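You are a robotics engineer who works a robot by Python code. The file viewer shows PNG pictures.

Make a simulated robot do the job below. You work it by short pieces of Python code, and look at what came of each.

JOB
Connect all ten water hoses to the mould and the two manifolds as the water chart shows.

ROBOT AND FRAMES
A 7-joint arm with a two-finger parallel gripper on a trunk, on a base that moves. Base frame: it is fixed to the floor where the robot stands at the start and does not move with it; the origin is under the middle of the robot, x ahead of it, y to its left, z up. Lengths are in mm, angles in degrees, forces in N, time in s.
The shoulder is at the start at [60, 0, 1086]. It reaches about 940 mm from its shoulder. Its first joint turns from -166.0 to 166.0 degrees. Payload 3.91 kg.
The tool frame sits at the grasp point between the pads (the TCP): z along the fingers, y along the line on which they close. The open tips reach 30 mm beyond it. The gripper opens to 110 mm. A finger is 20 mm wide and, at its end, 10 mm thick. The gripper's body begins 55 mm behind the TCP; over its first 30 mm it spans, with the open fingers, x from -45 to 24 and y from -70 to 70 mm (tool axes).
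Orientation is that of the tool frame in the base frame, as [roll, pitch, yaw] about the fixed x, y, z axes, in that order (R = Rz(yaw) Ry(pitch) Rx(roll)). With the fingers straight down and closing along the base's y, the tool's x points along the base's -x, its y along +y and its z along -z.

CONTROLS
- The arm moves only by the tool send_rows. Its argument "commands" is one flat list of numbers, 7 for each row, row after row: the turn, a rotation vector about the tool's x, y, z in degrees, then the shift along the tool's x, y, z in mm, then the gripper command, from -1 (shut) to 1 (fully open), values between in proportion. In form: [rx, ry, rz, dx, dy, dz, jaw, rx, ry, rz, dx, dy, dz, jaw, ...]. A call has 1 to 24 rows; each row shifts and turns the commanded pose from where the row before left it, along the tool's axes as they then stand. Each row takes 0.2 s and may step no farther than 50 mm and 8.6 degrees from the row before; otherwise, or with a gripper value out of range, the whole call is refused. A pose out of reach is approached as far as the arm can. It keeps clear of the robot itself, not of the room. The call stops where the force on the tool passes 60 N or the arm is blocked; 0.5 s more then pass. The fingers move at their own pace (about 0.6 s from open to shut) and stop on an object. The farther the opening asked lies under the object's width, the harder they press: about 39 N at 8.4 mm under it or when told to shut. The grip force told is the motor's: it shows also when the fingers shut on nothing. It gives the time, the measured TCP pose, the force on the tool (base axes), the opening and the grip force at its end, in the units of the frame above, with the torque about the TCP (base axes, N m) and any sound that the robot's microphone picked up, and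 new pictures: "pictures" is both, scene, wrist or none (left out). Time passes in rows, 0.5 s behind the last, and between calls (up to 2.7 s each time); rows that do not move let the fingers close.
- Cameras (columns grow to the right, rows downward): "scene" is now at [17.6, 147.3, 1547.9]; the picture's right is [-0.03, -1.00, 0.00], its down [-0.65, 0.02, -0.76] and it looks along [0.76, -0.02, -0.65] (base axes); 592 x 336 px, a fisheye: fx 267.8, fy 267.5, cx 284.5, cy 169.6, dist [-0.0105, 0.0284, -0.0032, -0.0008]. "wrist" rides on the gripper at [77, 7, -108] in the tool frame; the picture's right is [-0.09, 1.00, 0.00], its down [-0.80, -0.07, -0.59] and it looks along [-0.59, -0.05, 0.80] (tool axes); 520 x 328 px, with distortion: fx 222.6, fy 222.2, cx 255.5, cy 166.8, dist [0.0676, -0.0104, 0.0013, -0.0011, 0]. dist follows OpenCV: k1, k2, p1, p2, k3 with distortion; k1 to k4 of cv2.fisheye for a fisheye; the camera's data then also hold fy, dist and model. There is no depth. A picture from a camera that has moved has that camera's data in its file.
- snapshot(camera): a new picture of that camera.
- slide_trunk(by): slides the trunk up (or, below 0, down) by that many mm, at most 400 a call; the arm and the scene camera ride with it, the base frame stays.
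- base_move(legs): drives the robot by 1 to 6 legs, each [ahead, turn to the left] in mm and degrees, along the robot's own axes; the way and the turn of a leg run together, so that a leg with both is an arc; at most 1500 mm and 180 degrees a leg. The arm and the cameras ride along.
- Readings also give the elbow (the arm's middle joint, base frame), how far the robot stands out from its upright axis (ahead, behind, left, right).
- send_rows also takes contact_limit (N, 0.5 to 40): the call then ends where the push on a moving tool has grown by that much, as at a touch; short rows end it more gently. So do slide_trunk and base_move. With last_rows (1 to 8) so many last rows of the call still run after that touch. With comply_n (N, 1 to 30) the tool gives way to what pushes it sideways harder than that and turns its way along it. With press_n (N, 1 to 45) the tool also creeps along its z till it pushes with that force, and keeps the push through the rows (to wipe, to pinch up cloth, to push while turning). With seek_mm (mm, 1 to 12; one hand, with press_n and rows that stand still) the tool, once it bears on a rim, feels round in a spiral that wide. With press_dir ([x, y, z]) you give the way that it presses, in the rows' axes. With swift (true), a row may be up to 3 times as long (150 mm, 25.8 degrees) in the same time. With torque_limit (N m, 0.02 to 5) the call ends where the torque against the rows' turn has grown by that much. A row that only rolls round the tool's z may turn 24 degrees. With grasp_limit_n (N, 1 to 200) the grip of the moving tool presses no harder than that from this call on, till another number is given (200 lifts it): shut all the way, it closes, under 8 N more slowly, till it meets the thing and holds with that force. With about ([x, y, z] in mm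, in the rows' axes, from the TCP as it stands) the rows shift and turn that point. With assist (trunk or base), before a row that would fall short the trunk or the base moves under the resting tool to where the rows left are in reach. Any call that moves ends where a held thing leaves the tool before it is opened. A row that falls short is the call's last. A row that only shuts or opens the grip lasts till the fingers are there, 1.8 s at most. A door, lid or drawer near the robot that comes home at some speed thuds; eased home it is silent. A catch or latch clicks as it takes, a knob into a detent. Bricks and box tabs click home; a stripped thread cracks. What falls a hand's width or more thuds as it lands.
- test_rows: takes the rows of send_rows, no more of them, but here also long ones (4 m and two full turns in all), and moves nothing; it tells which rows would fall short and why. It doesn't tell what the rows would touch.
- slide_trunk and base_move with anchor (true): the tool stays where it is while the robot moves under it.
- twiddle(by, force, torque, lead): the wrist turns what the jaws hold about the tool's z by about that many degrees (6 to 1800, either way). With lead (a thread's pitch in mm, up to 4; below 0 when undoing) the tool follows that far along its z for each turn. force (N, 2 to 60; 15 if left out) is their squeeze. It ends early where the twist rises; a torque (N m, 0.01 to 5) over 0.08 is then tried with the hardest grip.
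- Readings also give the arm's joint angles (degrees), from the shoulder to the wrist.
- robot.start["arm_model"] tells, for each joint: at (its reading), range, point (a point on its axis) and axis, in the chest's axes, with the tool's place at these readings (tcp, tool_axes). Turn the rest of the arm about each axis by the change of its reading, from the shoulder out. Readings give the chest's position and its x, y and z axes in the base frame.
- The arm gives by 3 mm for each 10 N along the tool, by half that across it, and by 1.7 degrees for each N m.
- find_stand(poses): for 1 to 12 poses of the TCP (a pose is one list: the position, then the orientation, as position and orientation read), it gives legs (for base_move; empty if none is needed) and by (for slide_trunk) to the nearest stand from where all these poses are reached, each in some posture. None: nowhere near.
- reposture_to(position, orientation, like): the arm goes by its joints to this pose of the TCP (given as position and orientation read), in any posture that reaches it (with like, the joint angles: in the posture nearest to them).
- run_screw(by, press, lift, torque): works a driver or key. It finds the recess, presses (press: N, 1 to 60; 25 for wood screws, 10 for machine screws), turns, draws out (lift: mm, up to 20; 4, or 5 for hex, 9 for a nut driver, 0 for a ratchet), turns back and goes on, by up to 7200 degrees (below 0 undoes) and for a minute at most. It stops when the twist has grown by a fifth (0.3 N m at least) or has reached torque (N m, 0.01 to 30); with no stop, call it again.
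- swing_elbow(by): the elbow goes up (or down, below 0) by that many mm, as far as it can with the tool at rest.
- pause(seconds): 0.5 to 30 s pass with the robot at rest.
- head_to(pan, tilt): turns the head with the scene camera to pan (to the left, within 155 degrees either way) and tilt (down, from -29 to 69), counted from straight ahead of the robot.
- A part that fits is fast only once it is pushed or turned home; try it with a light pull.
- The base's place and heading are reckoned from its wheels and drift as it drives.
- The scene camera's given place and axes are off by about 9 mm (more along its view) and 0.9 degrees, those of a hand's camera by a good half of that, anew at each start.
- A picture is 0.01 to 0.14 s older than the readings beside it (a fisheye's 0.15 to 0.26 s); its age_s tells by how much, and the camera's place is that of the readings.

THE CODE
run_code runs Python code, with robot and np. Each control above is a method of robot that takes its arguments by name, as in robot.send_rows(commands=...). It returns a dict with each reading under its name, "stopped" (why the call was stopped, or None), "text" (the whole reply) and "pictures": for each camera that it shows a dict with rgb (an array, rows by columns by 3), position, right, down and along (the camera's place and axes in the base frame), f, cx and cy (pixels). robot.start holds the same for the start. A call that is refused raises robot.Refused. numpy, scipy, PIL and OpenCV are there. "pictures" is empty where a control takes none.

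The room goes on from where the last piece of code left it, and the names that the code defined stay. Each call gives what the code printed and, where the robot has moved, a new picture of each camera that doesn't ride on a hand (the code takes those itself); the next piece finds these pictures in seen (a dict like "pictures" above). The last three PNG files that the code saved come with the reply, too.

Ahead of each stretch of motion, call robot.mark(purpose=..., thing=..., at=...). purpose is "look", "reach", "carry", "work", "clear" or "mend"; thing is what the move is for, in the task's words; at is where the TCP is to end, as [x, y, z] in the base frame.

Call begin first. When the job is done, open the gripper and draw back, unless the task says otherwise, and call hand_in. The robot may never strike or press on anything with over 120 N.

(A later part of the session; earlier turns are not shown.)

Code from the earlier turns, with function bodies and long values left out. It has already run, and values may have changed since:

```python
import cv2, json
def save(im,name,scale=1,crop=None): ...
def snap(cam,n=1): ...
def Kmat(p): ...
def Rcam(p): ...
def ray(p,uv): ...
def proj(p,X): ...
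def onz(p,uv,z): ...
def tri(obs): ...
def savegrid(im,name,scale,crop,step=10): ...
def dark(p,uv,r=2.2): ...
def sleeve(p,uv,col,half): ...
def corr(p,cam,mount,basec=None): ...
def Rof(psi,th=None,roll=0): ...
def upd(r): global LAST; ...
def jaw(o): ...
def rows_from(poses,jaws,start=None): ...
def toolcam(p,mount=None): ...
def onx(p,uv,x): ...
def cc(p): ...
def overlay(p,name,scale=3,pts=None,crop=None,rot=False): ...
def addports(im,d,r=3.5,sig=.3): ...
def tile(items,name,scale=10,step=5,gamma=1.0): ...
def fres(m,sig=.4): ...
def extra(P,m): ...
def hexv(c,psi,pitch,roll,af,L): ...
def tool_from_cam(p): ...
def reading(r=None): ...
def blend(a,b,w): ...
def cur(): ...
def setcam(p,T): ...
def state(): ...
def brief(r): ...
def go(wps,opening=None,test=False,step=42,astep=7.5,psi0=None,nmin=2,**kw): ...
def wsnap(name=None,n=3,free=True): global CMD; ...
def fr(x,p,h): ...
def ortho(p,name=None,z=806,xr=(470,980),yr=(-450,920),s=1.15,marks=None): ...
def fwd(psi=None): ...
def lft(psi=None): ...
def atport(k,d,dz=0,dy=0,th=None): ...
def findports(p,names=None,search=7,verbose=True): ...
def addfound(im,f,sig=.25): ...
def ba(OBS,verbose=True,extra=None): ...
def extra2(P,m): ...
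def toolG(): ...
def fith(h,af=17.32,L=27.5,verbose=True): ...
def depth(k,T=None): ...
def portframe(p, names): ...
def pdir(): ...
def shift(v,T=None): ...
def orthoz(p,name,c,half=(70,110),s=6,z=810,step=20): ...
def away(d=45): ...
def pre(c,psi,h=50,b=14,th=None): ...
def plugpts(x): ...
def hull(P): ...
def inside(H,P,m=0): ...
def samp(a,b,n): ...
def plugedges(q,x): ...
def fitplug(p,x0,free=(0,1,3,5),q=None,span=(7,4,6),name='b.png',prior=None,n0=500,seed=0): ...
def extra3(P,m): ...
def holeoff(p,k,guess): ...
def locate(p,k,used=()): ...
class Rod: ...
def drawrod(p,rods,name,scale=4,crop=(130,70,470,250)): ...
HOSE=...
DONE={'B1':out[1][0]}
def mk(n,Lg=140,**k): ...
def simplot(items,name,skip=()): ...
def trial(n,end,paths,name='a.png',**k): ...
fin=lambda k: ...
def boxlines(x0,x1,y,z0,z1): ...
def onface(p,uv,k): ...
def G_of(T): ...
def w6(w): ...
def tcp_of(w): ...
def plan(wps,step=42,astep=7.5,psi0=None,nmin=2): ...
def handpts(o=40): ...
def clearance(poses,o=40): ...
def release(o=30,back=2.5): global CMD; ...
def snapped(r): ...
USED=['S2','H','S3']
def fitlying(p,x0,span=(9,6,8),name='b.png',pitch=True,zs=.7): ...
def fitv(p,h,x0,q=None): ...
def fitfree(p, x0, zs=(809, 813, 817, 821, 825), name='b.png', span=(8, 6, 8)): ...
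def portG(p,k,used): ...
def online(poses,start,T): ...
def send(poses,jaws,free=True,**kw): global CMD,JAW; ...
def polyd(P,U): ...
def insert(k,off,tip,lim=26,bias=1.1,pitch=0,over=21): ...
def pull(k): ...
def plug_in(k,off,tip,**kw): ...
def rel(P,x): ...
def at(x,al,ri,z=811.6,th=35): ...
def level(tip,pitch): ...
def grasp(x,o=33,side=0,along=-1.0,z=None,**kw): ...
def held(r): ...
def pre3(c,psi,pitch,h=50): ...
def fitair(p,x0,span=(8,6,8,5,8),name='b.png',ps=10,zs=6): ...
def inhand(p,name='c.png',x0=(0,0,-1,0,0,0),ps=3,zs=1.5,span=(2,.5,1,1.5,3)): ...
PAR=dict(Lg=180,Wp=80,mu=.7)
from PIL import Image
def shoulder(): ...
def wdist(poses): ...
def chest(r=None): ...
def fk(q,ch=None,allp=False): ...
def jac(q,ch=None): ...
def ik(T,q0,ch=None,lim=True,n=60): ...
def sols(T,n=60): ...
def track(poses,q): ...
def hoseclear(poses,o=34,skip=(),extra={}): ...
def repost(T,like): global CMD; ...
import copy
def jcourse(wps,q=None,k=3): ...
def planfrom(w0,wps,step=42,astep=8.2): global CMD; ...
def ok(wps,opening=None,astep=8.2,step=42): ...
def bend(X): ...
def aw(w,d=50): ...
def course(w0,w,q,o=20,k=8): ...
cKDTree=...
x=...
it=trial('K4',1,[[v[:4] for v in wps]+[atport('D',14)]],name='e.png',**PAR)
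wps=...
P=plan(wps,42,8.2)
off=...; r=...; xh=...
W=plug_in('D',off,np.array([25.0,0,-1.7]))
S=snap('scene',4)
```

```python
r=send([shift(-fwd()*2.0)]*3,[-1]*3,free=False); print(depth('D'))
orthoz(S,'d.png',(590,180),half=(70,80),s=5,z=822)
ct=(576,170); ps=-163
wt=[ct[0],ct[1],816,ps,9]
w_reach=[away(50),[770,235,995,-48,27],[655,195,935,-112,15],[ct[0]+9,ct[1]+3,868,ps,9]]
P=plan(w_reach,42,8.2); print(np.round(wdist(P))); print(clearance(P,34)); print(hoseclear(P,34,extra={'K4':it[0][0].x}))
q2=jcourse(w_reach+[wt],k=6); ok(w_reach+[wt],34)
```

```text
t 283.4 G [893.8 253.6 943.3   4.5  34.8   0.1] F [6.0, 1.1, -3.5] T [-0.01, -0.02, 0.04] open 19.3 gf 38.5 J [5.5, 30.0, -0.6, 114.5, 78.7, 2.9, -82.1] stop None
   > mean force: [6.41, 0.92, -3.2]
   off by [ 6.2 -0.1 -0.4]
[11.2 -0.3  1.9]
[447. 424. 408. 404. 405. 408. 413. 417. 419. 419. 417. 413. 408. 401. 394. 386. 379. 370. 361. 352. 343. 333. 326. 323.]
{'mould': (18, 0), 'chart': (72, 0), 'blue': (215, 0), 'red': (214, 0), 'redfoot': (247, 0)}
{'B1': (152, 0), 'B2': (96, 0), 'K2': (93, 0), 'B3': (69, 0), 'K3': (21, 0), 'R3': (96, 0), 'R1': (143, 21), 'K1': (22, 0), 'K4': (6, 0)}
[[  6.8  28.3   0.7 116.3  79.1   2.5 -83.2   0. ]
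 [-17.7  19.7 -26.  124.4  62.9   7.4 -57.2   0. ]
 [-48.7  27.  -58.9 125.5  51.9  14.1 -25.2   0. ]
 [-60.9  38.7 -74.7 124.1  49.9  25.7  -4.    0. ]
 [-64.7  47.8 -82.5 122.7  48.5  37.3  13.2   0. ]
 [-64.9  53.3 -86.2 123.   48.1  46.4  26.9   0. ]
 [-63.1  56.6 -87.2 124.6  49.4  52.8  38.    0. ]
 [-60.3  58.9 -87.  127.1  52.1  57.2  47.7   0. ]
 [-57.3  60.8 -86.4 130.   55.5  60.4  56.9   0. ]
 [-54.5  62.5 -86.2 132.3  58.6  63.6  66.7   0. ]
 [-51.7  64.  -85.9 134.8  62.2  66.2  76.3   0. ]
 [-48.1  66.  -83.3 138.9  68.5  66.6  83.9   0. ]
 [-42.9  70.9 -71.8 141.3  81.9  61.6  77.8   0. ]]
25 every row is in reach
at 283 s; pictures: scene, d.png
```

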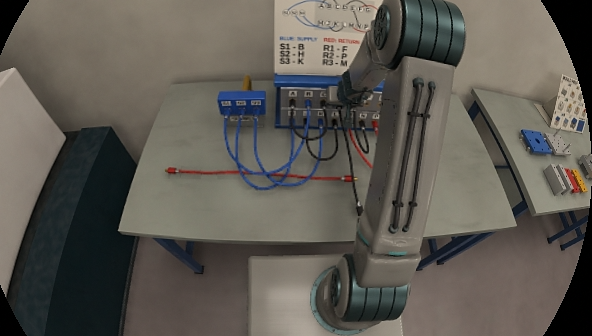

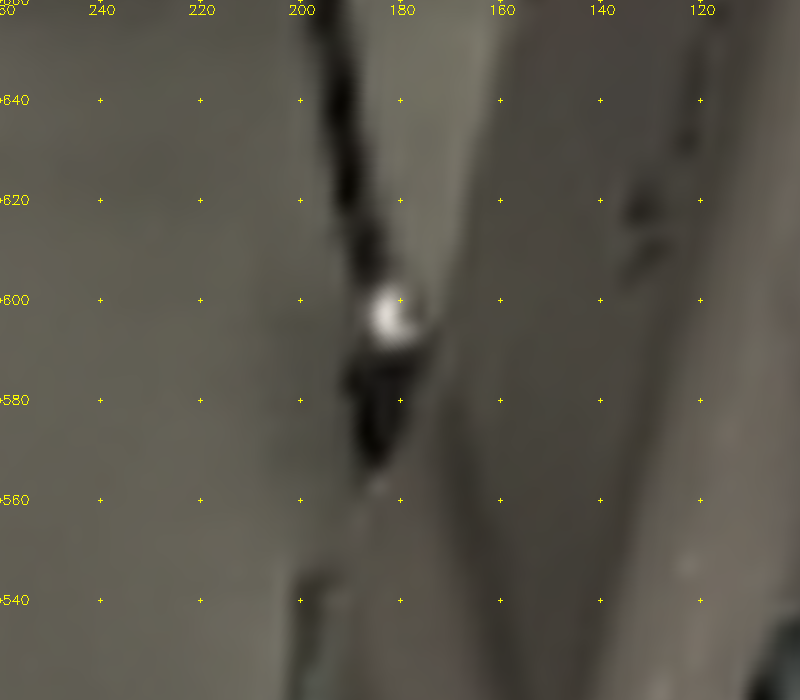

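```python
release(back=5.8)
ct=(579,177); ps=-164
w_reach=[away(50),[770,235,995,-48,27],[655,198,935,-112,15],[ct[0]+8,ct[1]+2,866,ps,9]]
P=plan(w_reach,42,8.2); print([hoseclear([T],34,extra={'K4':it[0][0].x})['K4'][0] for T in P])
if ok(w_reach,34):
    robot.mark(purpose='reach',thing='free plug of the black hose on D',at=list(tcp_of(w_reach[-1])[0]))
    r=go(w_reach,opening=34,astep=8.2)
    W=wsnap(); x=fitair(W,[579,177,816,-164,-27,0]); print(x)
    Image.fromarray(W['rgb']).resize((1040,656),Image.LANCZOS).save('a.png')
```

```text
t 284.1 G [893.  254.5 945.1   4.3  35.    0. ] F [-2.1, -0.7, 1.2] T [-0.03, 0.04, -0.01] open 29.9 gf 0.2 J [3.2, 30.2, -3.4, 114.0, 77.3, 4.1, -80.0] stop None
[7, 33, 40, 44, 48, 51, 53, 54, 56, 57, 56, 55, 53, 52, 52, 53, 54, 55, 52, 48, 44, 37, 31, 28]
24 every row is in reach
t 289.4 G [ 589.4  177.1  865.6 -163.9    8.8    0.1] F [0.5, 0.2, 0.1] T [-0.01, 0.0, -0.02] open 34.3 gf 0.0 J [-46.8, 65.6, -79.2, 139.7, 71.6, 63.7, 85.4] stop None
plug [ 578.4  177.6  815.5 -157.3  -25.     9. ] score 2.33 next [(np.float64(2.32), [-1.5, -0.3, -2.1, 0.1, 0.6]), (np.float64(2.32), [0.0, 0.2, 0.1, -0.6, -0.2])]
[ 578.4  177.6  815.5 -157.3  -25.     9. ]
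at 289 s; pictures: scene, b.png, a.png
```

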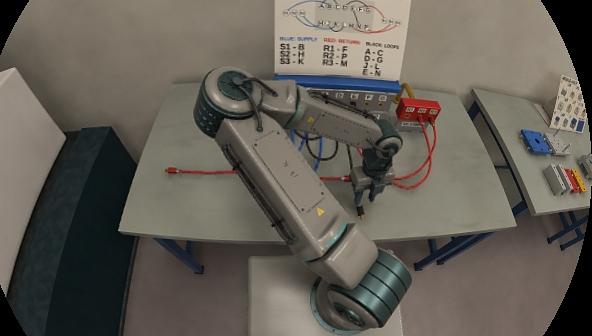

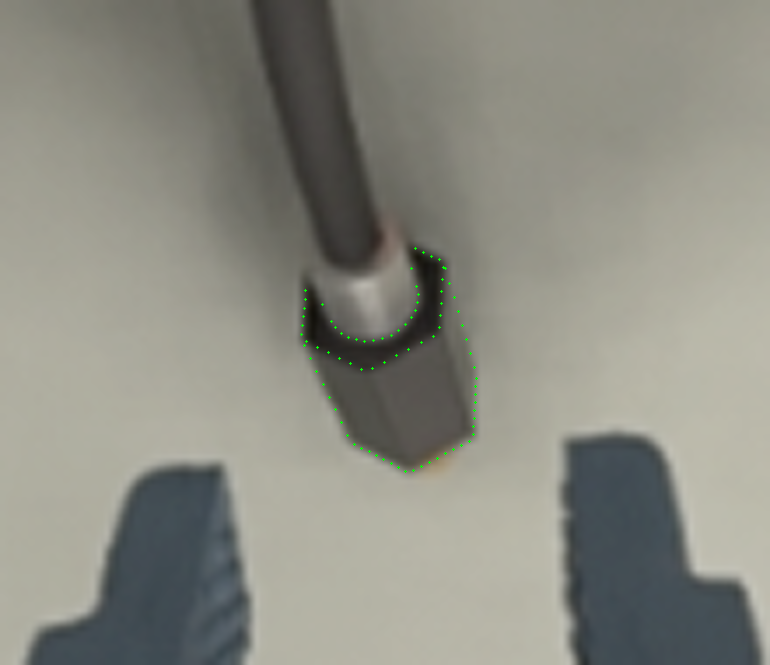

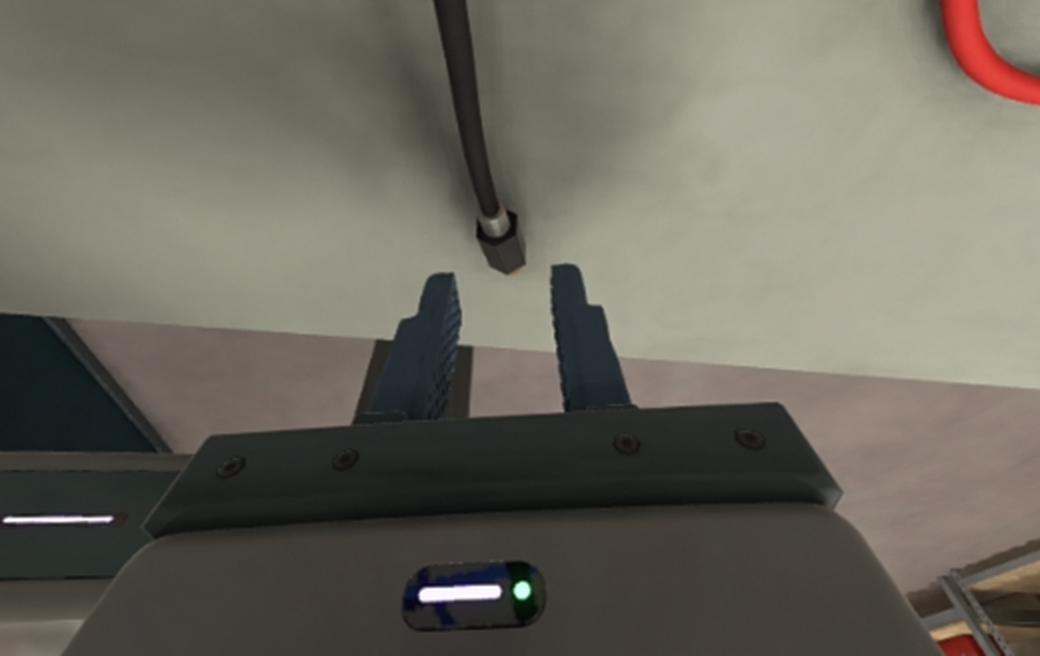

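```python
robot.mark(purpose='reach',thing='free plug of the black hose on D',at=list(tcp_of([x[0],x[1],817,x[3],10])[0]))
r=grasp(x,along=-2,z=x[2]+1.8); print(held(r))
W=wsnap(free=False); xh,tip=inhand(W,x0=(0,0,-1,0,0,0),zs=2,ps=4)
RD=it[0][0]
cand2=[[[590,150,885,-143,20],[655,75,965,-100,32],[770,45,985,-42,35],atport('G',54,-4)],
       [[595,140,890,-140,20],[675,55,975,-90,32],[790,45,980,-32,35],atport('G',54,-4)]]
items=[]
trK=cKDTree(np.array([np.interp(np.linspace(0,14,200),np.arange(15),DONE['K1'][:,j]) for j in range(3)]).T)
for w in cand2:
    P=plan(w,42,8.2); print(np.round(wdist(P))); print(clearance(P,20)); print(hoseclear(P,20))
    R=copy.deepcopy(RD); log=[]; R.run(0,[v[:4] for v in w]+[atport('G',14)],log=log); items.append((R,log,0)); print('min bend radius',np.round([bend(X) for X in log[::10]]),'to K1',np.round([trK.query(X)[0].min() for X in log[::10]]))
    jcourse(w,k=10)
simplot(items,'d.png',skip=('K4',)); print(R.x.round(0))
ok(cand2[1])
```

```text
t 291.0 G [ 580.   178.2  817.7 -157.4    9.7   -0.1] F [-0.6, -0.3, 0.7] T [0.02, 0.02, 0.03] open 18.9 gf 39.1 J [-44.8, 69.2, -71.1, 140.4, 79.6, 59.5, 76.5] stop None
   > mean force: [-0.16, 0.11, -0.03]
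True
plug [ 0.4  0.2 -1.2  0.1 -0.7  8.2] score 2.08 next [(np.float64(2.08), [-0.1, 0.0, 0.0, 0.0, -0.1]), (np.float64(2.08), [-0.1, 0.0, 0.0, 0.0, 0.1])]
   tip in hand [27.9  0.3 -1.5]
[329. 345. 357. 367. 375. 381. 384. 384. 382. 381. 381. 381. 383. 387. 393. 400. 408. 417. 428. 441. 452. 457.]
{'mould': (44, 21), 'chart': (100, 21), 'blue': (305, 1), 'red': (83, 20), 'redfoot': (119, 21)}
{'B1': (182, 0), 'B2': (126, 0), 'K2': (102, 0), 'B3': (122, 0), 'K3': (85, 0), 'R3': (104, 21), 'R1': (70, 21), 'K1': (53, 0)}
min bend radius [127. 161. 140. 120. 116. 118. 114. 109. 107. 103.  97.  84.  72.  66.  63.] to K1 [49. 50. 50. 50. 50. 50. 50. 50. 47. 42. 38. 33. 31. 29. 20.]
[[-45.2  69.  -72.3 140.   77.3  59.8  76.8   0. ]
 [-48.8  67.8 -84.8 132.2  52.8  60.9  68.8   0. ]
 [-49.   64.  -88.  129.   46.2  49.6  49.3   0. ]
 [-47.7  52.4 -83.5 129.6  47.1  31.   25.1   0. ]
 [-35.3  32.8 -66.9 128.5  45.4  11.5  -2.4   0. ]
 [  8.9  20.5 -18.7 124.3  39.8   1.9 -30.2   0. ]
 [ 44.5  29.8  22.5 117.2  27.3   2.  -48.1   0. ]
 [ 46.8  32.8  26.1 115.1  24.7   3.2 -51.3   0. ]]
[329. 345. 357. 367. 376. 382. 387. 389. 388. 386. 384. 383. 384. 387. 392. 400. 410. 420. 430. 442. 452. 457.]
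{'mould': (44, 21), 'chart': (100, 21), 'blue': (309, 1), 'red': (82, 20), 'redfoot': (119, 21)}
{'B1': (183, 0), 'B2': (126, 0), 'K2': (102, 0), 'B3': (123, 0), 'K3': (86, 0), 'R3': (104, 21), 'R1': (70, 21), 'K1': (52, 0)}
min bend radius [127. 160. 140. 122. 122. 133. 136. 121. 110. 102.  96.  87.  77.  68.  63.] to K1 [49. 50. 50. 50. 50. 50. 47. 47. 45. 42. 37. 31. 28. 28. 20.]
[[-45.1  69.  -72.2 140.   77.5  59.8  76.6   0. ]
 [-47.4  67.3 -84.5 132.2  54.3  60.2  66.4   0. ]
 [-46.8  63.  -88.1 128.4  47.3  49.6  46.1   0. ]
 [-45.9  52.1 -83.5 128.9  48.4  31.5  22.2   0. ]
 [-34.3  33.1 -66.  128.6  48.3  11.4  -5.4   0. ]
 [ 10.7  20.7 -17.5 124.   42.2   2.  -33.5   0. ]
 [ 44.5  29.8  22.2 117.1  31.    2.2 -51.9   0. ]
 [ 46.5  32.7  25.6 115.1  28.5   3.3 -55.    0. ]]
[[917. 105. 941.]
 [877. 102. 941.]
 [852. 101. 941.]
 [827. 104. 940.]
 [804. 112. 938.]
 [784. 125. 937.]
 [770. 145. 936.]
 [763. 168. 935.]
 [766. 192. 936.]
 [777. 214. 937.]
 [795. 231. 938.]
 [817. 242. 940.]
 [841. 249. 941.]
 [865. 252. 941.]
 [905. 255. 941.]]
22 every row is in reach
at 291 s; pictures: scene, c.png
```

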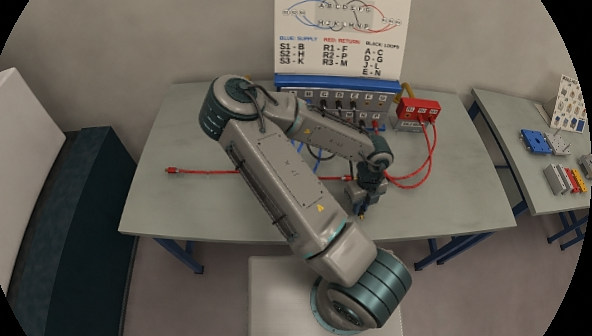

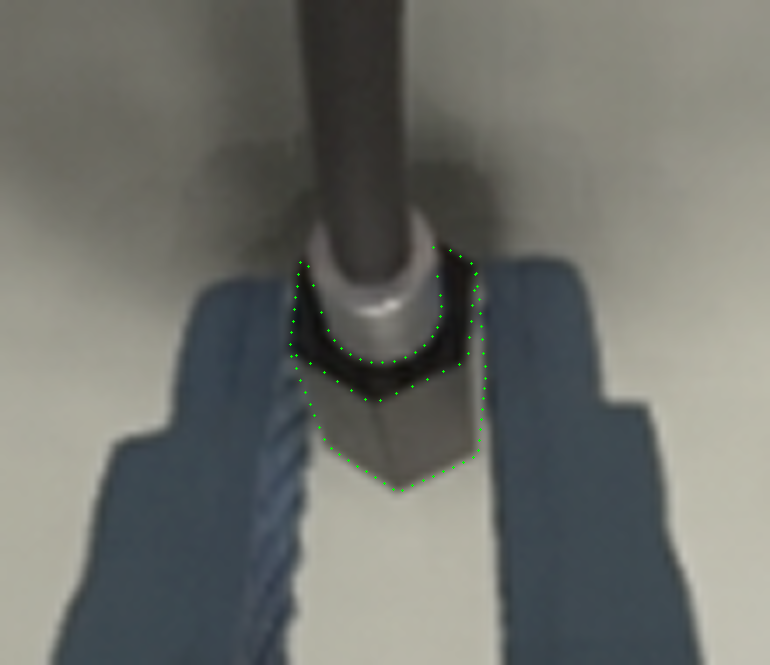

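```python
wps=cand2[1]
if ok(wps):
    robot.mark(purpose='carry',thing='black hose from D to G',at=list(tcp_of(wps[-1])[0]))
    r=go(wps,astep=8.2)
    W=wsnap(); xh,tip=inhand(W,x0=xh); off=locate(W,'G',USED)
    Image.fromarray(W['rgb']).resize((1040,656),Image.LANCZOS).save('a.png')
```

```text
22 every row is in reach
t 295.9 G [862.9 100.1 936.6   4.8  34.8  -0.3] F [0.7, -0.4, -0.3] T [0.0, -0.02, -0.03] open 18.9 gf 38.4 J [46.1, 32.9, 25.3, 115.0, 26.9, 3.2, -53.6] stop None
plug [ 0.8 -0.4 -1.8 -2.2 -1.4  5.7] score 1.72 next [(np.float64(1.72), [-0.2, 0.0, 0.0, 0.0, -0.2]), (np.float64(1.72), [-0.5, 0.0, 0.2, 0.0, -0.2])]
   tip in hand [28.3 -1.4 -2.5]
others ['F', 'G'] shift f,l,u [-0.3 -0.2  0.4] pred [-0.2  0.3] direct [0.4 0.2] contrast 30
   port offset f,l,u [0.6 0.3 0. ]
at 296 s; pictures: scene, c.png, a.png
```

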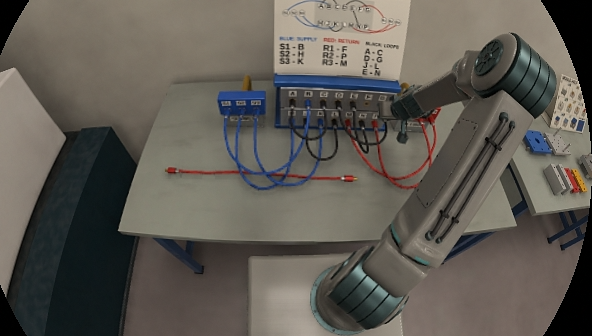

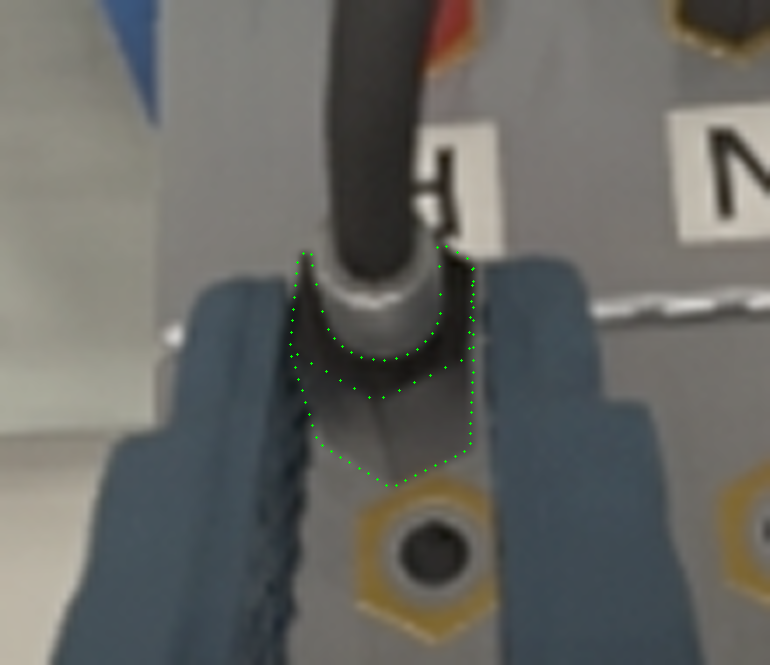

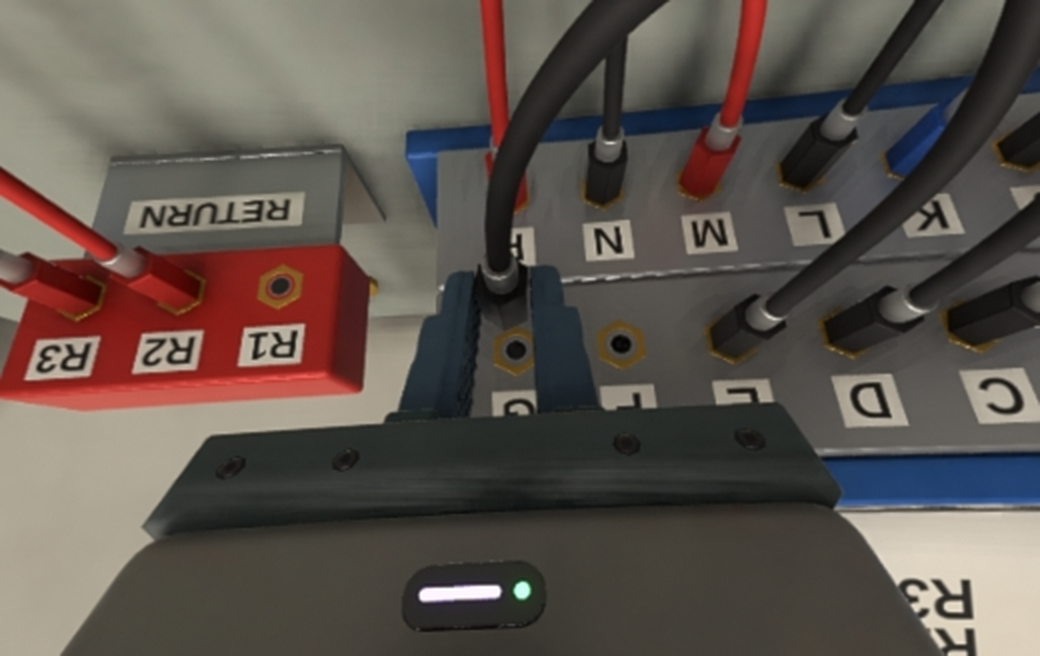

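```python
W=plug_in('G',off+[0,0.9,0],np.array([28.0,0,-2.0])); print(USED)
S=snap('scene',4); ortho(S,'a.png',xr=(440,980))
```

```text
t 298.7 G [901.4 105.  943.6   4.8  34.    0.1] F [-22.9, -3.4, -0.3] T [-0.14, 0.41, -0.03] open 18.9 gf 38.9 J [35.7, 34.7, 15.8, 106.8, 26.4, 9.1, -48.8] stop None
   > heard: snap
   off by [-8.3 -0.7 -0.7]
aim dy,dz 1.0 3.1 now [15.1  1.   2.2] in by 12.3 (home is about 11.5)
t 299.6 G [901.4 104.5 943.6   4.5  34.9  -0.2] F [4.9, -1.1, -1.1] T [-0.01, 0.01, -0.06] open 19.2 gf 39.0 J [38.3, 34.5, 18.5, 108.2, 26.6, 7.0, -49.9] stop None
   > mean force: [4.05, -2.09, -2.31]
   off by [ 4.2  0.  -0.9]
pull: depth 15.1 -> [15.2  0.6  2.2]
['S2', 'H', 'S3', 'K', 'J', 'L', 'S1', 'B', 'A', 'C', 'R3', 'M', 'R2', 'P', 'N', 'E', 'D', 'G']
at 300 s; pictures: scene, b.png, a.png
```

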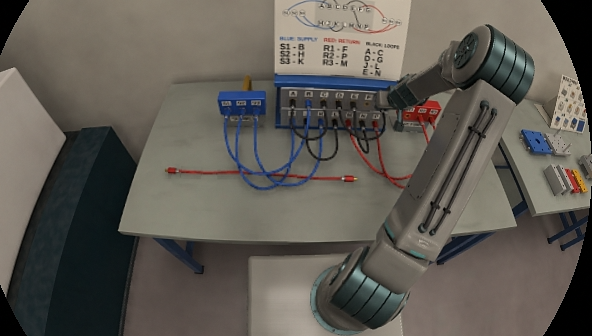

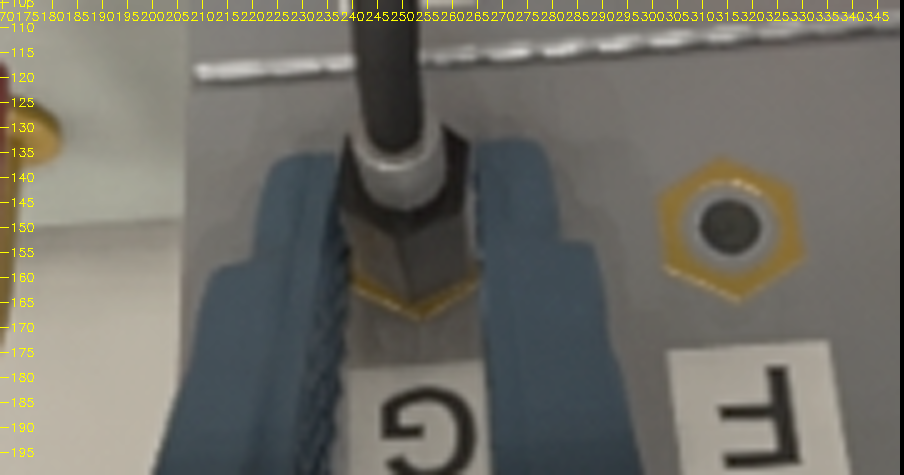

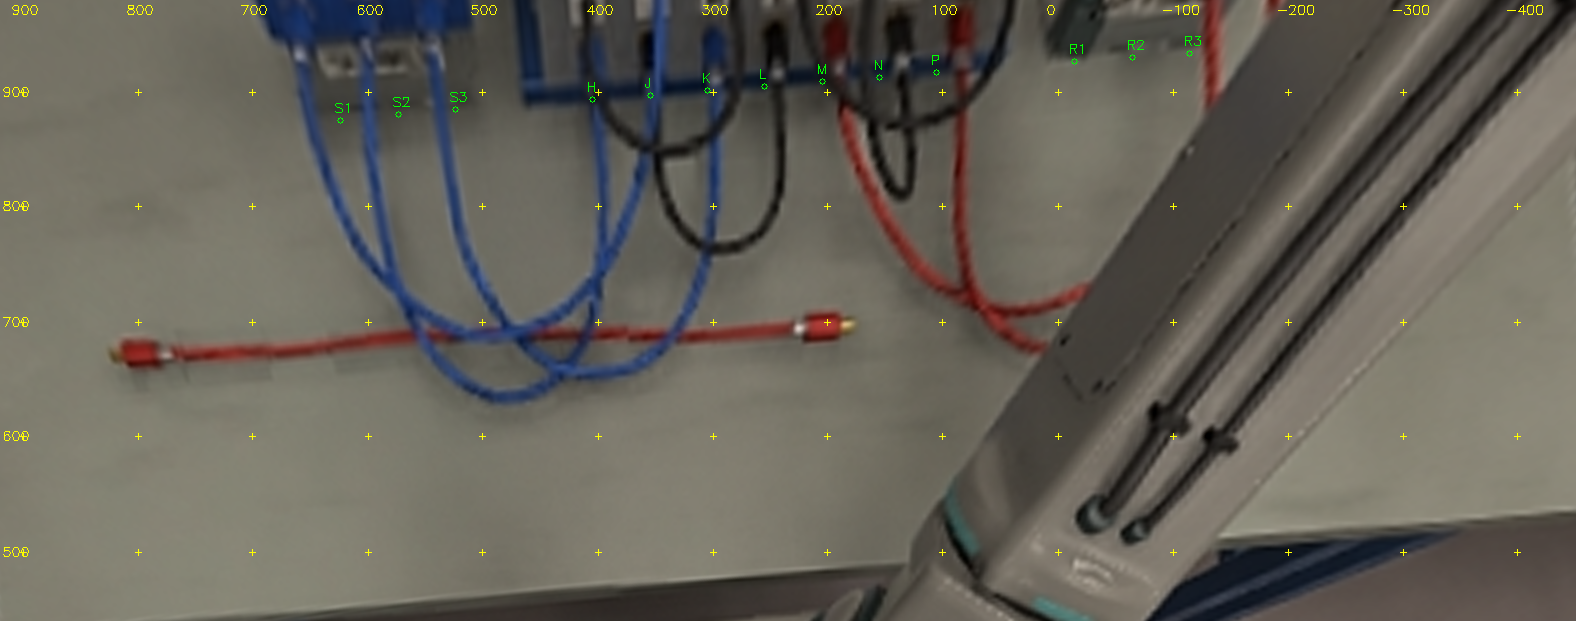

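```python
DONE['K4']=items[1][0].x.copy(); HOSE.pop('K4'); print(HOSE['R2'])
HOSE['R2']=[(673,810),(682,640),(690,480),(689,330),(696,191)]
w0=[695,205,811,-86]
cands=[[[678,130,835,-93],[650,10,870,-92],[660,-140,920,-84],[720,-290,985,-62],[815,-190,1000,-20],[858,-40,950,0],atport('R1',54,-4)],
       [[678,130,835,-93],[645,10,870,-94],[640,-150,915,-88],[690,-320,975,-68],[790,-240,1005,-28],[855,-50,955,-2],atport('R1',54,-4)],
       [[678,130,835,-93],[645,10,870,-94],[640,-150,915,-88],[700,-300,1000,-68],[800,-200,1040,-22],[855,-40,960,0],atport('R1',54,-4)],
       [[678,130,835,-93],[645,10,870,-94],[645,-130,930,-88],[720,-250,1020,-62],[820,-140,1020,-14],[860,-28,950,2],atport('R1',54,-4)]]
it=trial('R2',1,[[v[:4] for v in w]+[atport('R1',14)] for w in cands],name='a.png',**PAR)
for w,(R_,log,_) in zip(cands,it):
    P=planfrom(w0,w); T=np.array([X[0] for X in log]); print(len(P),wdist(P).min(),wdist(P).max(),clearance(P,20),hoseclear(P,20),'tail ymin',T[:,1].min())
```

```text
[(672, 812), (690, 470), (687, 320), (696, 191)]
[537.2 302.  810.3  99.6   3.2] tail zmax 812 xmin 539 xmax 683
[504.6 289.7 810.3 106.9   3.3] tail zmax 812 xmin 504 xmax 683
[509.7 290.7 810.3 105.7   3.2] tail zmax 812 xmin 509 xmax 683
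[558.1 317.5 810.3  95.8   3.2] tail zmax 812 xmin 560 xmax 683
25 365.48434438011236 562.0964306989603 {'mould': (61, 24), 'chart': (103, 24), 'blue': (220, 0), 'red': (42, 24), 'redfoot': (52, 24)} {'B1': (64, 0), 'B2': (42, 0), 'K2': (25, 0), 'B3': (9, 0), 'K3': (21, 0), 'R3': (30, 2), 'R1': (24, 23), 'K1': (13, 1), 'K4': (22, 1)} tail ymin 258.43780685312527
27 365.4692341233636 572.3012833639355 {'mould': (61, 26), 'chart': (103, 26), 'blue': (220, 0), 'red': (42, 26), 'redfoot': (52, 26)} {'B1': (64, 0), 'B2': (42, 0), 'K2': (24, 0), 'B3': (9, 0), 'K3': (21, 0), 'R3': (30, 2), 'R1': (23, 25), 'K1': (13, 1), 'K4': (22, 1)} tail ymin 236.24597430024298
27 365.46529601462464 563.2509682513386 {'mould': (61, 26), 'chart': (103, 26), 'blue': (220, 0), 'red': (42, 26), 'redfoot': (52, 26)} {'B1': (64, 0), 'B2': (42, 0), 'K2': (24, 0), 'B3': (9, 0), 'K3': (21, 0), 'R3': (30, 2), 'R1': (25, 25), 'K1': (13, 1), 'K4': (22, 1)} tail ymin 244.2115262847447
25 364.81027085745234 539.2634943355665 {'mould': (61, 24), 'chart': (103, 23), 'blue': (220, 0), 'red': (42, 24), 'redfoot': (52, 24)} {'B1': (64, 0), 'B2': (42, 0), 'K2': (24, 0), 'B3': (9, 0), 'K3': (21, 0), 'R3': (30, 2), 'R1': (25, 24), 'K1': (13, 1), 'K4': (22, 1)} tail ymin 284.55350208179794
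at 300 s; pictures: none, as the robot has not moved
```

View /workdir/runs/start0/a.png

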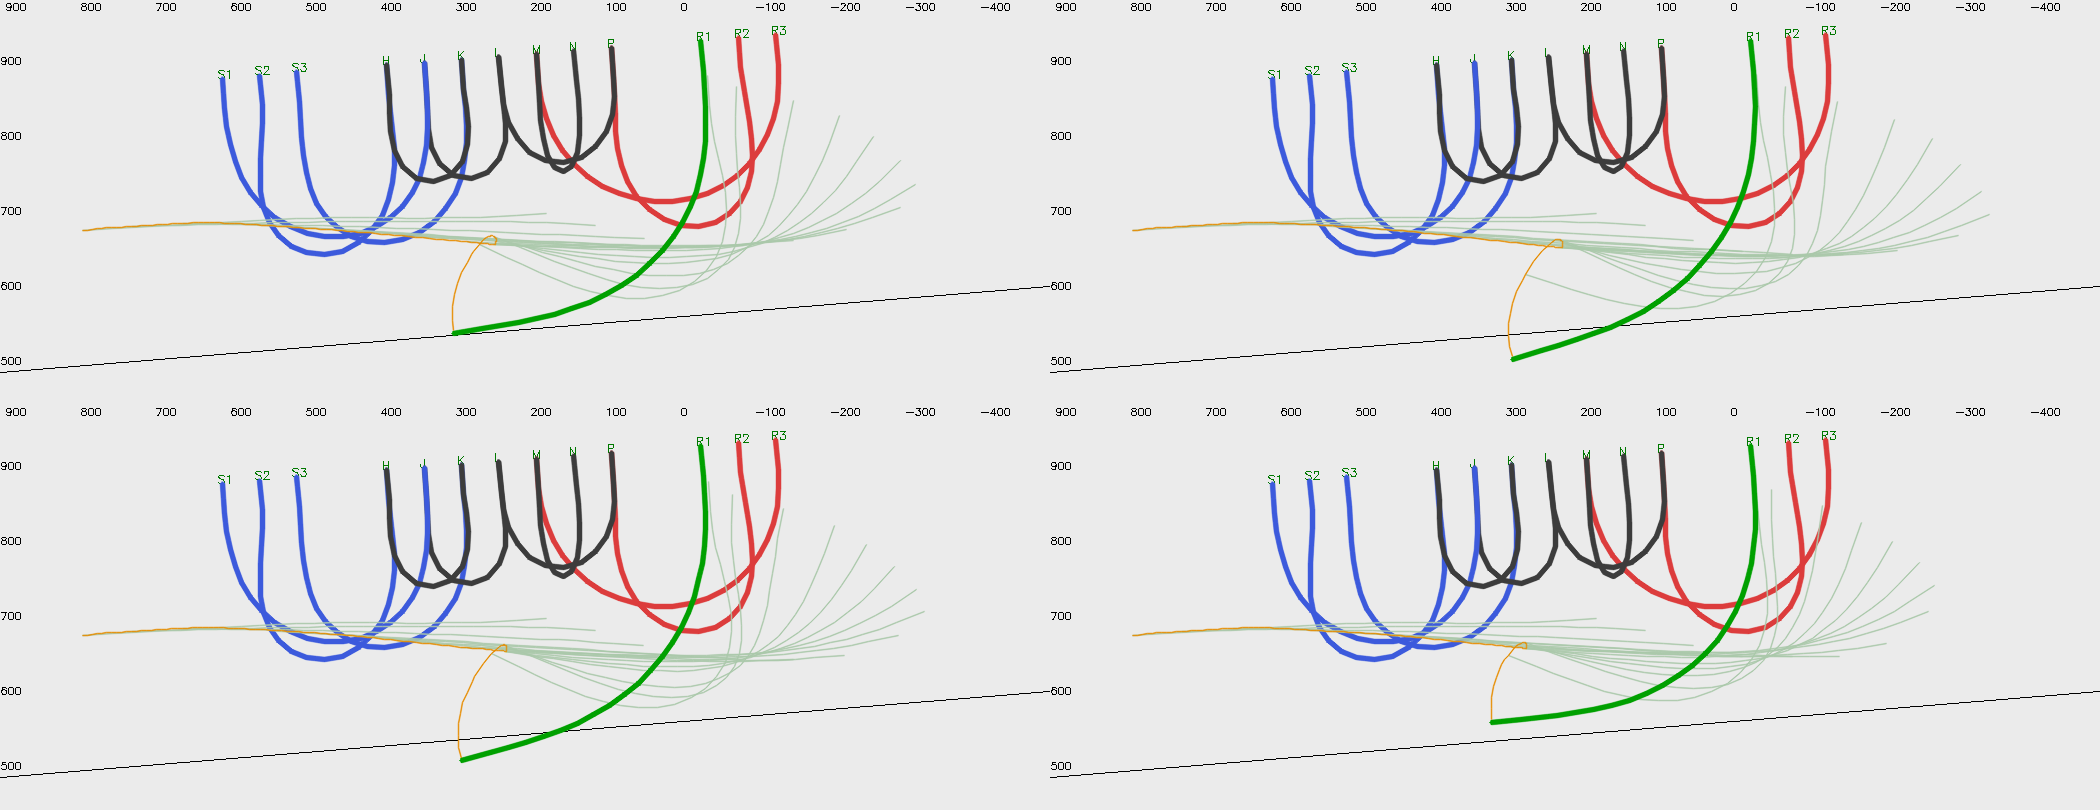

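```python
q=cc(S); im=cv2.resize(S['rgb'][60:210,200:450],None,fx=6,fy=6,interpolation=cv2.INTER_CUBIC).copy()
for n,Pn in DONE.items():
    for u,v in proj(q,np.array(Pn,float)): cv2.circle(im,(int((u-200+.5)*6),int((v-60+.5)*6)),3,(255,255,0),-1)
Image.fromarray(im).save('a.png')
cands=[[[675,130,835,-94],[643,10,870,-94],[645,-125,930,-88],[725,-232,1015,-60],[825,-130,1015,-13],[861,-27,950,2],atport('R1',54,-4)],
       [[675,130,835,-94],[643,10,870,-94],[648,-115,930,-87],[735,-215,1015,-58],[830,-120,1012,-12],[862,-26,950,2],atport('R1',54,-4)]]
it=trial('R2',1,[[v[:4] for v in w]+[atport('R1',14)] for w in cands],name='e.png',**PAR)
for w,(R_,log,_) in zip(cands,it):
    P=planfrom(w0,w); T=np.array([X[0] for X in log]); print(len(P),'tail ymin',T[:,1].min(),T[T[:,1].argmin()])
c=(695,205); psi=-86
w_reach=[away(50),[770,125,1010,-22],[680,175,950,-70],[683,212,895,-84],pre(c,psi)]
P=plan(w_reach+[w0],42,8.2); print(np.round(wdist(P))); print(clearance(P,34)); print(hoseclear(P[1:])); 
q1=jcourse(w_reach+[w0],k=8); q2=course(w0,cands[0],q1)
ok(w_reach+[w0],34)
```

```text
[577.4 324.  810.3  91.9   3.1] tail zmax 812 xmin 581 xmax 683
[592.4 330.3 810.3  89.1   3.1] tail zmax 812 xmin 597 xmax 683
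25 tail ymin 300.7066745172766 [661.  300.7 811.7]
24 tail ymin 314.07366428781285 [661.7 314.1 811.7]
[482. 458. 421. 394. 373. 356. 341. 330. 325. 327. 339. 359. 380. 399. 403. 404.]
{'mould': (20, 0), 'chart': (73, 0), 'blue': (205, 13), 'red': (69, 0), 'redfoot': (119, 0)}
{'B1': (45, 14), 'B2': (40, 14), 'K2': (13, 14), 'B3': (-1, 13), 'K3': (1, 12), 'R3': (57, 14), 'R1': (108, 14), 'K1': (42, 14), 'K4': (32, 13)}
[[ 39.5  33.2  19.5 109.3  26.7   7.4 -50.2   0. ]
 [ 34.4  17.   12.4 123.9  30.    5.9 -40.4   0. ]
 [-34.3  14.6 -54.3 133.9  23.8   3.9  -5.2   0. ]
 [-62.7  30.7 -79.5 139.4  33.9   9.7  14.6   0. ]
 [-67.   51.3 -80.1 137.   43.5  24.7  35.3   0. ]
 [-64.5  69.  -71.1 126.8  50.6  37.5  56.7   0. ]
 [-59.1  72.2 -63.  125.6  56.8  31.1  54.6   0. ]]
25 wdist 363.0 535.0 {'mould': (61, 24), 'chart': (103, 23), 'blue': (220, 0), 'red': (42, 24), 'redfoot': (52, 24)} {'B1': (63, 0), 'B2': (42, 0), 'K2': (24, 0), 'B3': (9, 0), 'K3': (21, 0), 'R3': (33, 2), 'R1': (25, 24), 'K1': (15, 1), 'K4': (24, 1)}
[[-58.4  72.1 -63.3 125.9  56.8  31.2  54.5   0. ]
 [-44.9  65.8 -65.2 131.   58.   25.5  42.9   0. ]
 [-27.   55.5 -63.5 131.9  58.1  15.3  24.9   0. ]
 [ -9.9  46.8 -61.8 125.2  52.8  12.7  10.2   0. ]
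 [  5.8  39.1 -56.1 112.7  46.   16.4  -5.4   0. ]
 [ 23.3  34.4 -38.8 100.9  45.2  20.6 -27.6   0. ]
 [ 35.   31.5 -21.3  99.3  48.6  22.6 -51.    0. ]
 [ 39.7  30.7 -10.1  98.5  49.8  28.  -68.6   0. ]
 [ 40.8  33.2   1.5 104.3  56.2  21.9 -83.7   0. ]
 [ 46.1  41.8  10.6 102.9  62.3  15.8 -96.3   0. ]]
16 every row is in reach
at 300 s; pictures: scene, a.png
```

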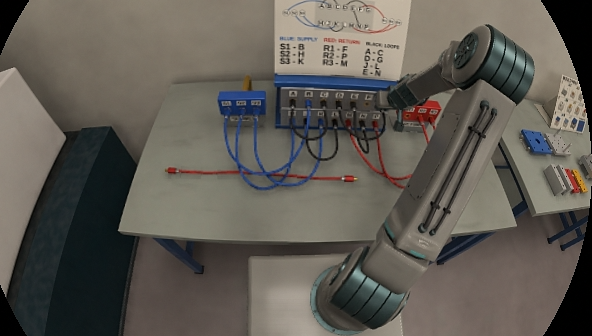

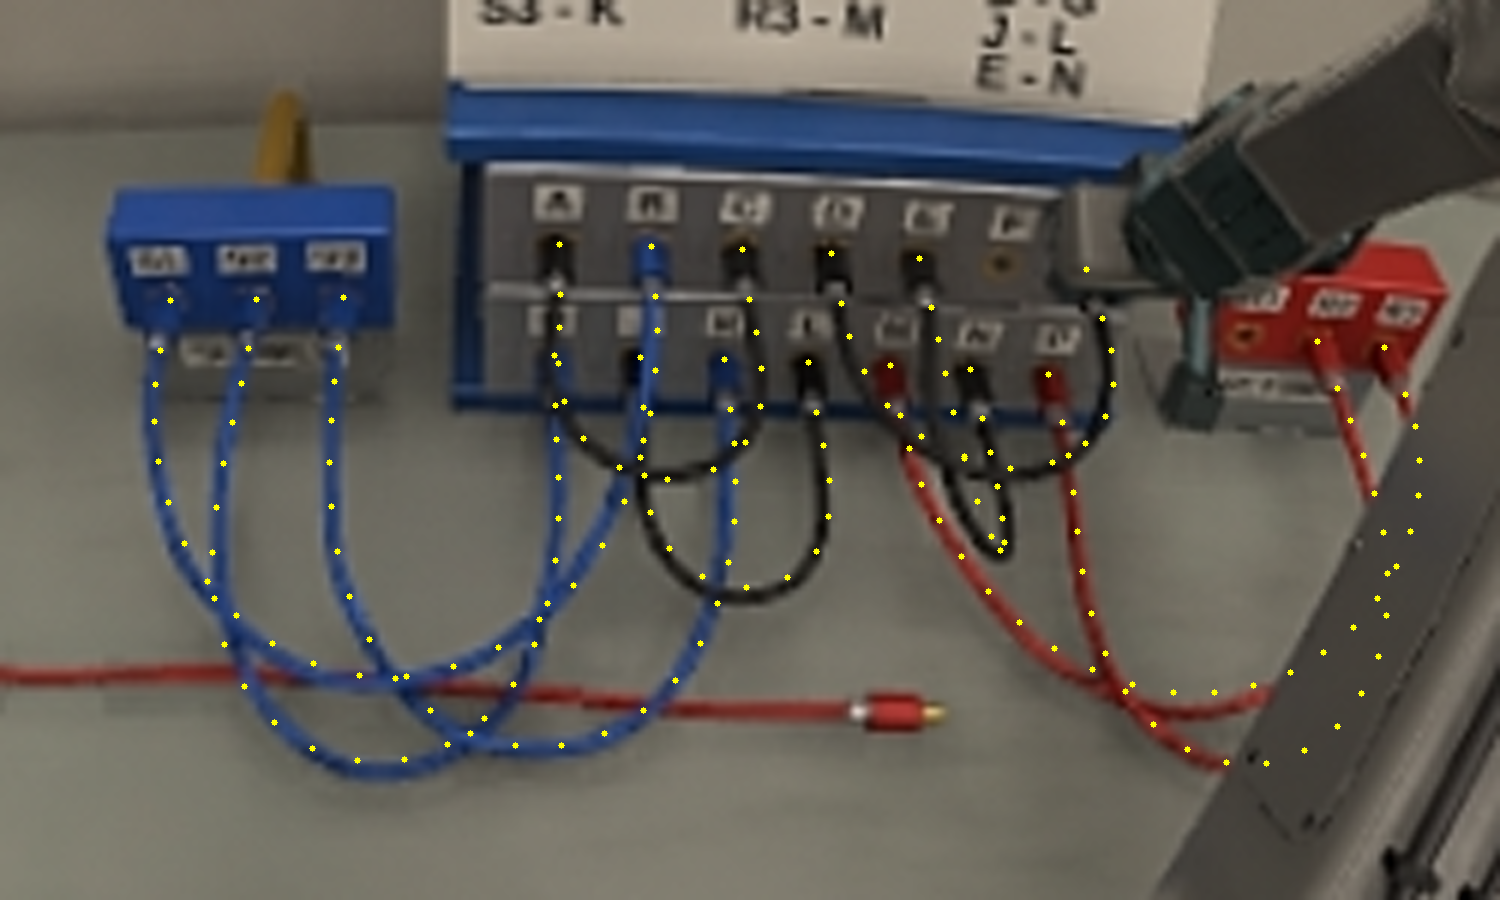

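```python
prep=[682,194,856,-88]
w_reach=[away(50),[765,105,1008,-24],[672,130,935,-72],prep]
P=plan(w_reach,42,8.2); print(np.round(wdist(P))); print(clearance(P,34)); print(hoseclear(P[1:]))
G_=planfrom(prep,[[692,203,833,-86],[695,206,811,-86]],step=10); 
for T in G_: print(G_of(T),{k:v[0] for k,v in hoseclear([T]).items() if v[0]<30})
q1=jcourse(w_reach+[w0],k=8); ok(w_reach+[w0],34)
```

```text
[482. 459. 424. 398. 378. 361. 346. 333. 324. 320. 324. 339. 359. 377. 386.]
{'mould': (20, 0), 'chart': (73, 0), 'blue': (223, 14), 'red': (69, 0), 'redfoot': (119, 0)}
{'B1': (86, 13), 'B2': (81, 13), 'K2': (60, 13), 'B3': (22, 13), 'K3': (25, 13), 'R3': (59, 13), 'R1': (104, 12), 'K1': (42, 12), 'K4': (35, 0)}
[684.1 195.9 852.6 -87.5  35.    0. ] {'B3': 19, 'K3': 21}
[687.9 199.2 845.3 -86.7  35.    0. ] {'B3': 14, 'K3': 16}
[690.9 201.9 837.4 -86.1  35.    0. ] {'B3': 8, 'K3': 15}
[692.8 203.8 829.1 -86.   35.    0. ] {'B3': 2, 'K3': 17}
[694.2 205.2 820.6 -86.   35.    0. ] {'K2': 23, 'B3': 2, 'K3': 15}
[694.9 205.8 814.1 -86.   35.    0. ] {'K2': 16, 'B3': -1, 'K3': 12}
[695. 206. 811. -86.  35.   0.] {'K2': 13, 'B3': 0, 'K3': 11}
[[ 39.5  33.2  19.5 109.4  26.7   7.4 -50.2   0. ]
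 [ 36.7  17.5  13.9 123.6  30.4   5.9 -41.8   0. ]
 [-22.7  13.6 -45.7 133.3  26.1   3.2 -11.1   0. ]
 [-53.3  27.  -74.8 139.5  35.1   6.    7.7   0. ]
 [-57.5  46.4 -75.5 139.3  46.8  16.3  26.1   0. ]
 [-61.6  68.2 -70.6 129.5  52.8  34.8  52.9   0. ]
 [-59.3  72.6 -63.3 125.6  57.5  31.5  54.1   0. ]]
17 every row is in reach
at 300 s; pictures: scene
```

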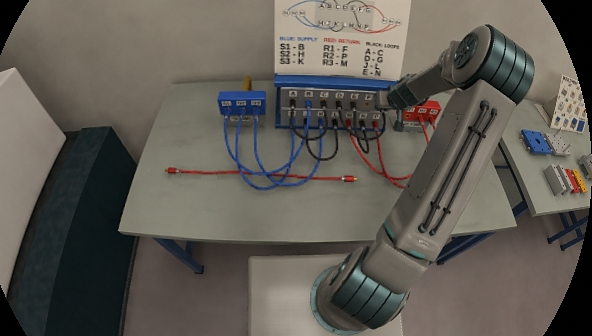

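```python
release(back=3.8)
w_reach=[away(50),[765,105,1008,-24],[672,130,935,-72],prep]
if ok(w_reach+[w0],34):
    robot.mark(purpose='reach',thing='plug of the red hose for R1-F',at=list(tcp_of(w_reach[-1])[0]))
    r=go(w_reach,opening=34,astep=8.2)
    W=wsnap(); x=fitlying(W,[695,205,809,-86,0,0]); print(x)
    Image.fromarray(W['rgb']).resize((1040,656),Image.LANCZOS).save('a.png')
```

```text
t 300.5 G [900.6 105.5 944.2   4.6  34.9   0.1] F [-0.4, -0.7, -0.4] T [0.0, 0.01, -0.05] open 30.0 gf 0.0 J [38.0, 34.6, 18.4, 107.8, 26.6, 7.4, -49.7] stop None
17 every row is in reach
t 304.2 G [682.1 193.3 853.4 -88.1  35.1  -0. ] F [0.0, 0.6, 0.0] T [0.04, 0.0, 0.01] open 34.2 gf 0.0 J [-58.7, 64.0, -65.1, 128.6, 44.6, 30.2, 61.5] stop None
plug [694.  204.7 809.4 -88.1  -0.6  56.6] score 2.27 next [(np.float64(2.27), [-0.0, -0.2, -0.1, -0.0, 0.1]), (np.float64(2.27), [0.5, 0.1, -0.0, 1.6, 0.0])]
[694.  204.7 809.4 -88.1  -0.6  56.6]
at 304 s; pictures: scene, b.png, a.png
```

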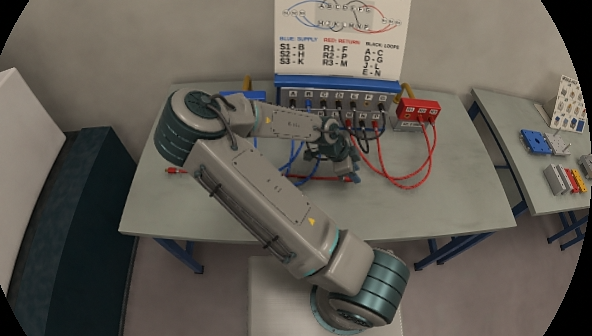

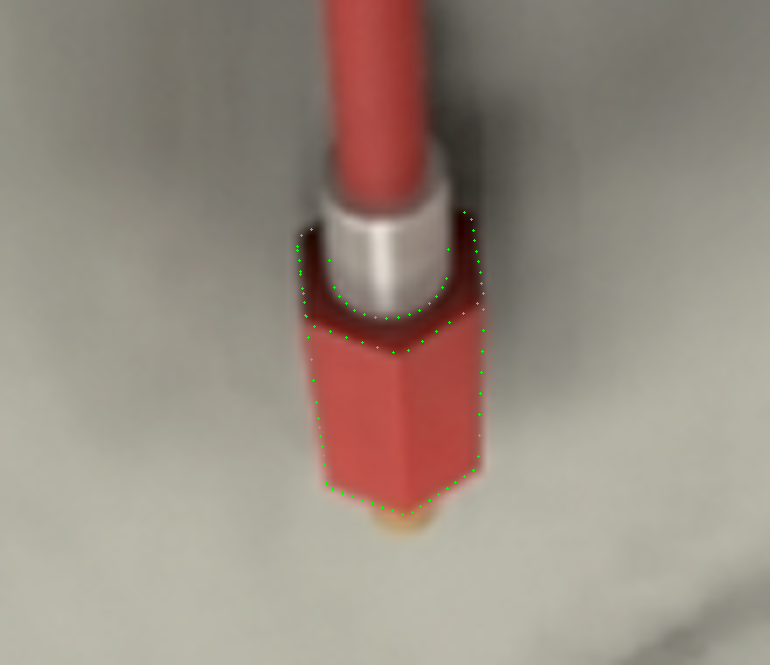

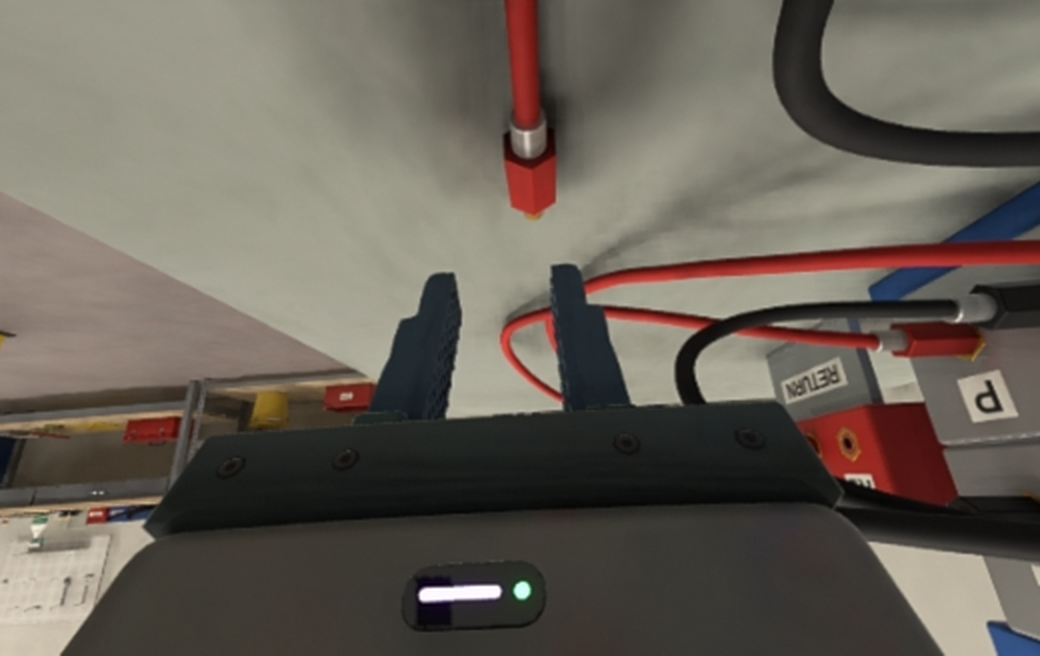

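```python
robot.mark(purpose='reach',thing='plug of the red hose for R1-F',at=list(tcp_of([x[0],x[1],811,x[3]])[0]))
r=grasp(x); print(held(r))
W=wsnap(free=False); xh,tip=inhand(W,x0=(0,0,-1.5,0,0,0),zs=2)
wps=[[672,135,832,-94],[643,10,870,-94],[645,-125,930,-88],[725,-232,1015,-60],[825,-130,1015,-13],[861,-27,950,2],atport('R1',54,-4)]
P=plan(wps,42,8.2); print(np.round(wdist(P))); print(clearance(P,20)); print(hoseclear(P,20)); ok(wps)
```

```text
t 306.1 G [694.2 206.5 811.2 -88.2  35.1  -0.1] F [0.3, -0.8, 1.1] T [-0.01, 0.0, -0.01] open 19.1 gf 39.8 J [-56.6, 68.7, -59.7, 124.6, 47.6, 29.1, 64.2] stop None
   > mean force: [-0.06, 0.04, -0.18]
True
plug [-1.  -0.1 -1.7 -0.5 -1.  59.2] score 2.03 next [(np.float64(2.03), [0.3, 0.0, -0.2, 0.1, -0.1]), (np.float64(2.03), [-0.1, 0.0, 0.1, 0.1, -0.0])]
   tip in hand [26.5 -0.3 -2.1]
[402. 390. 377. 366. 362. 369. 380. 394. 409. 429. 454. 483. 510. 524. 529. 531. 533. 534. 535. 534. 523. 513. 512. 515. 517.]
{'mould': (61, 24), 'chart': (103, 23), 'blue': (217, 0), 'red': (42, 24), 'redfoot': (52, 24)}
{'B1': (62, 0), 'B2': (42, 0), 'K2': (24, 0), 'B3': (8, 0), 'K3': (20, 0), 'R3': (36, 2), 'R1': (25, 24), 'K1': (18, 1), 'K4': (26, 0)}
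25 every row is in reach
at 306 s; pictures: scene, c.png
```

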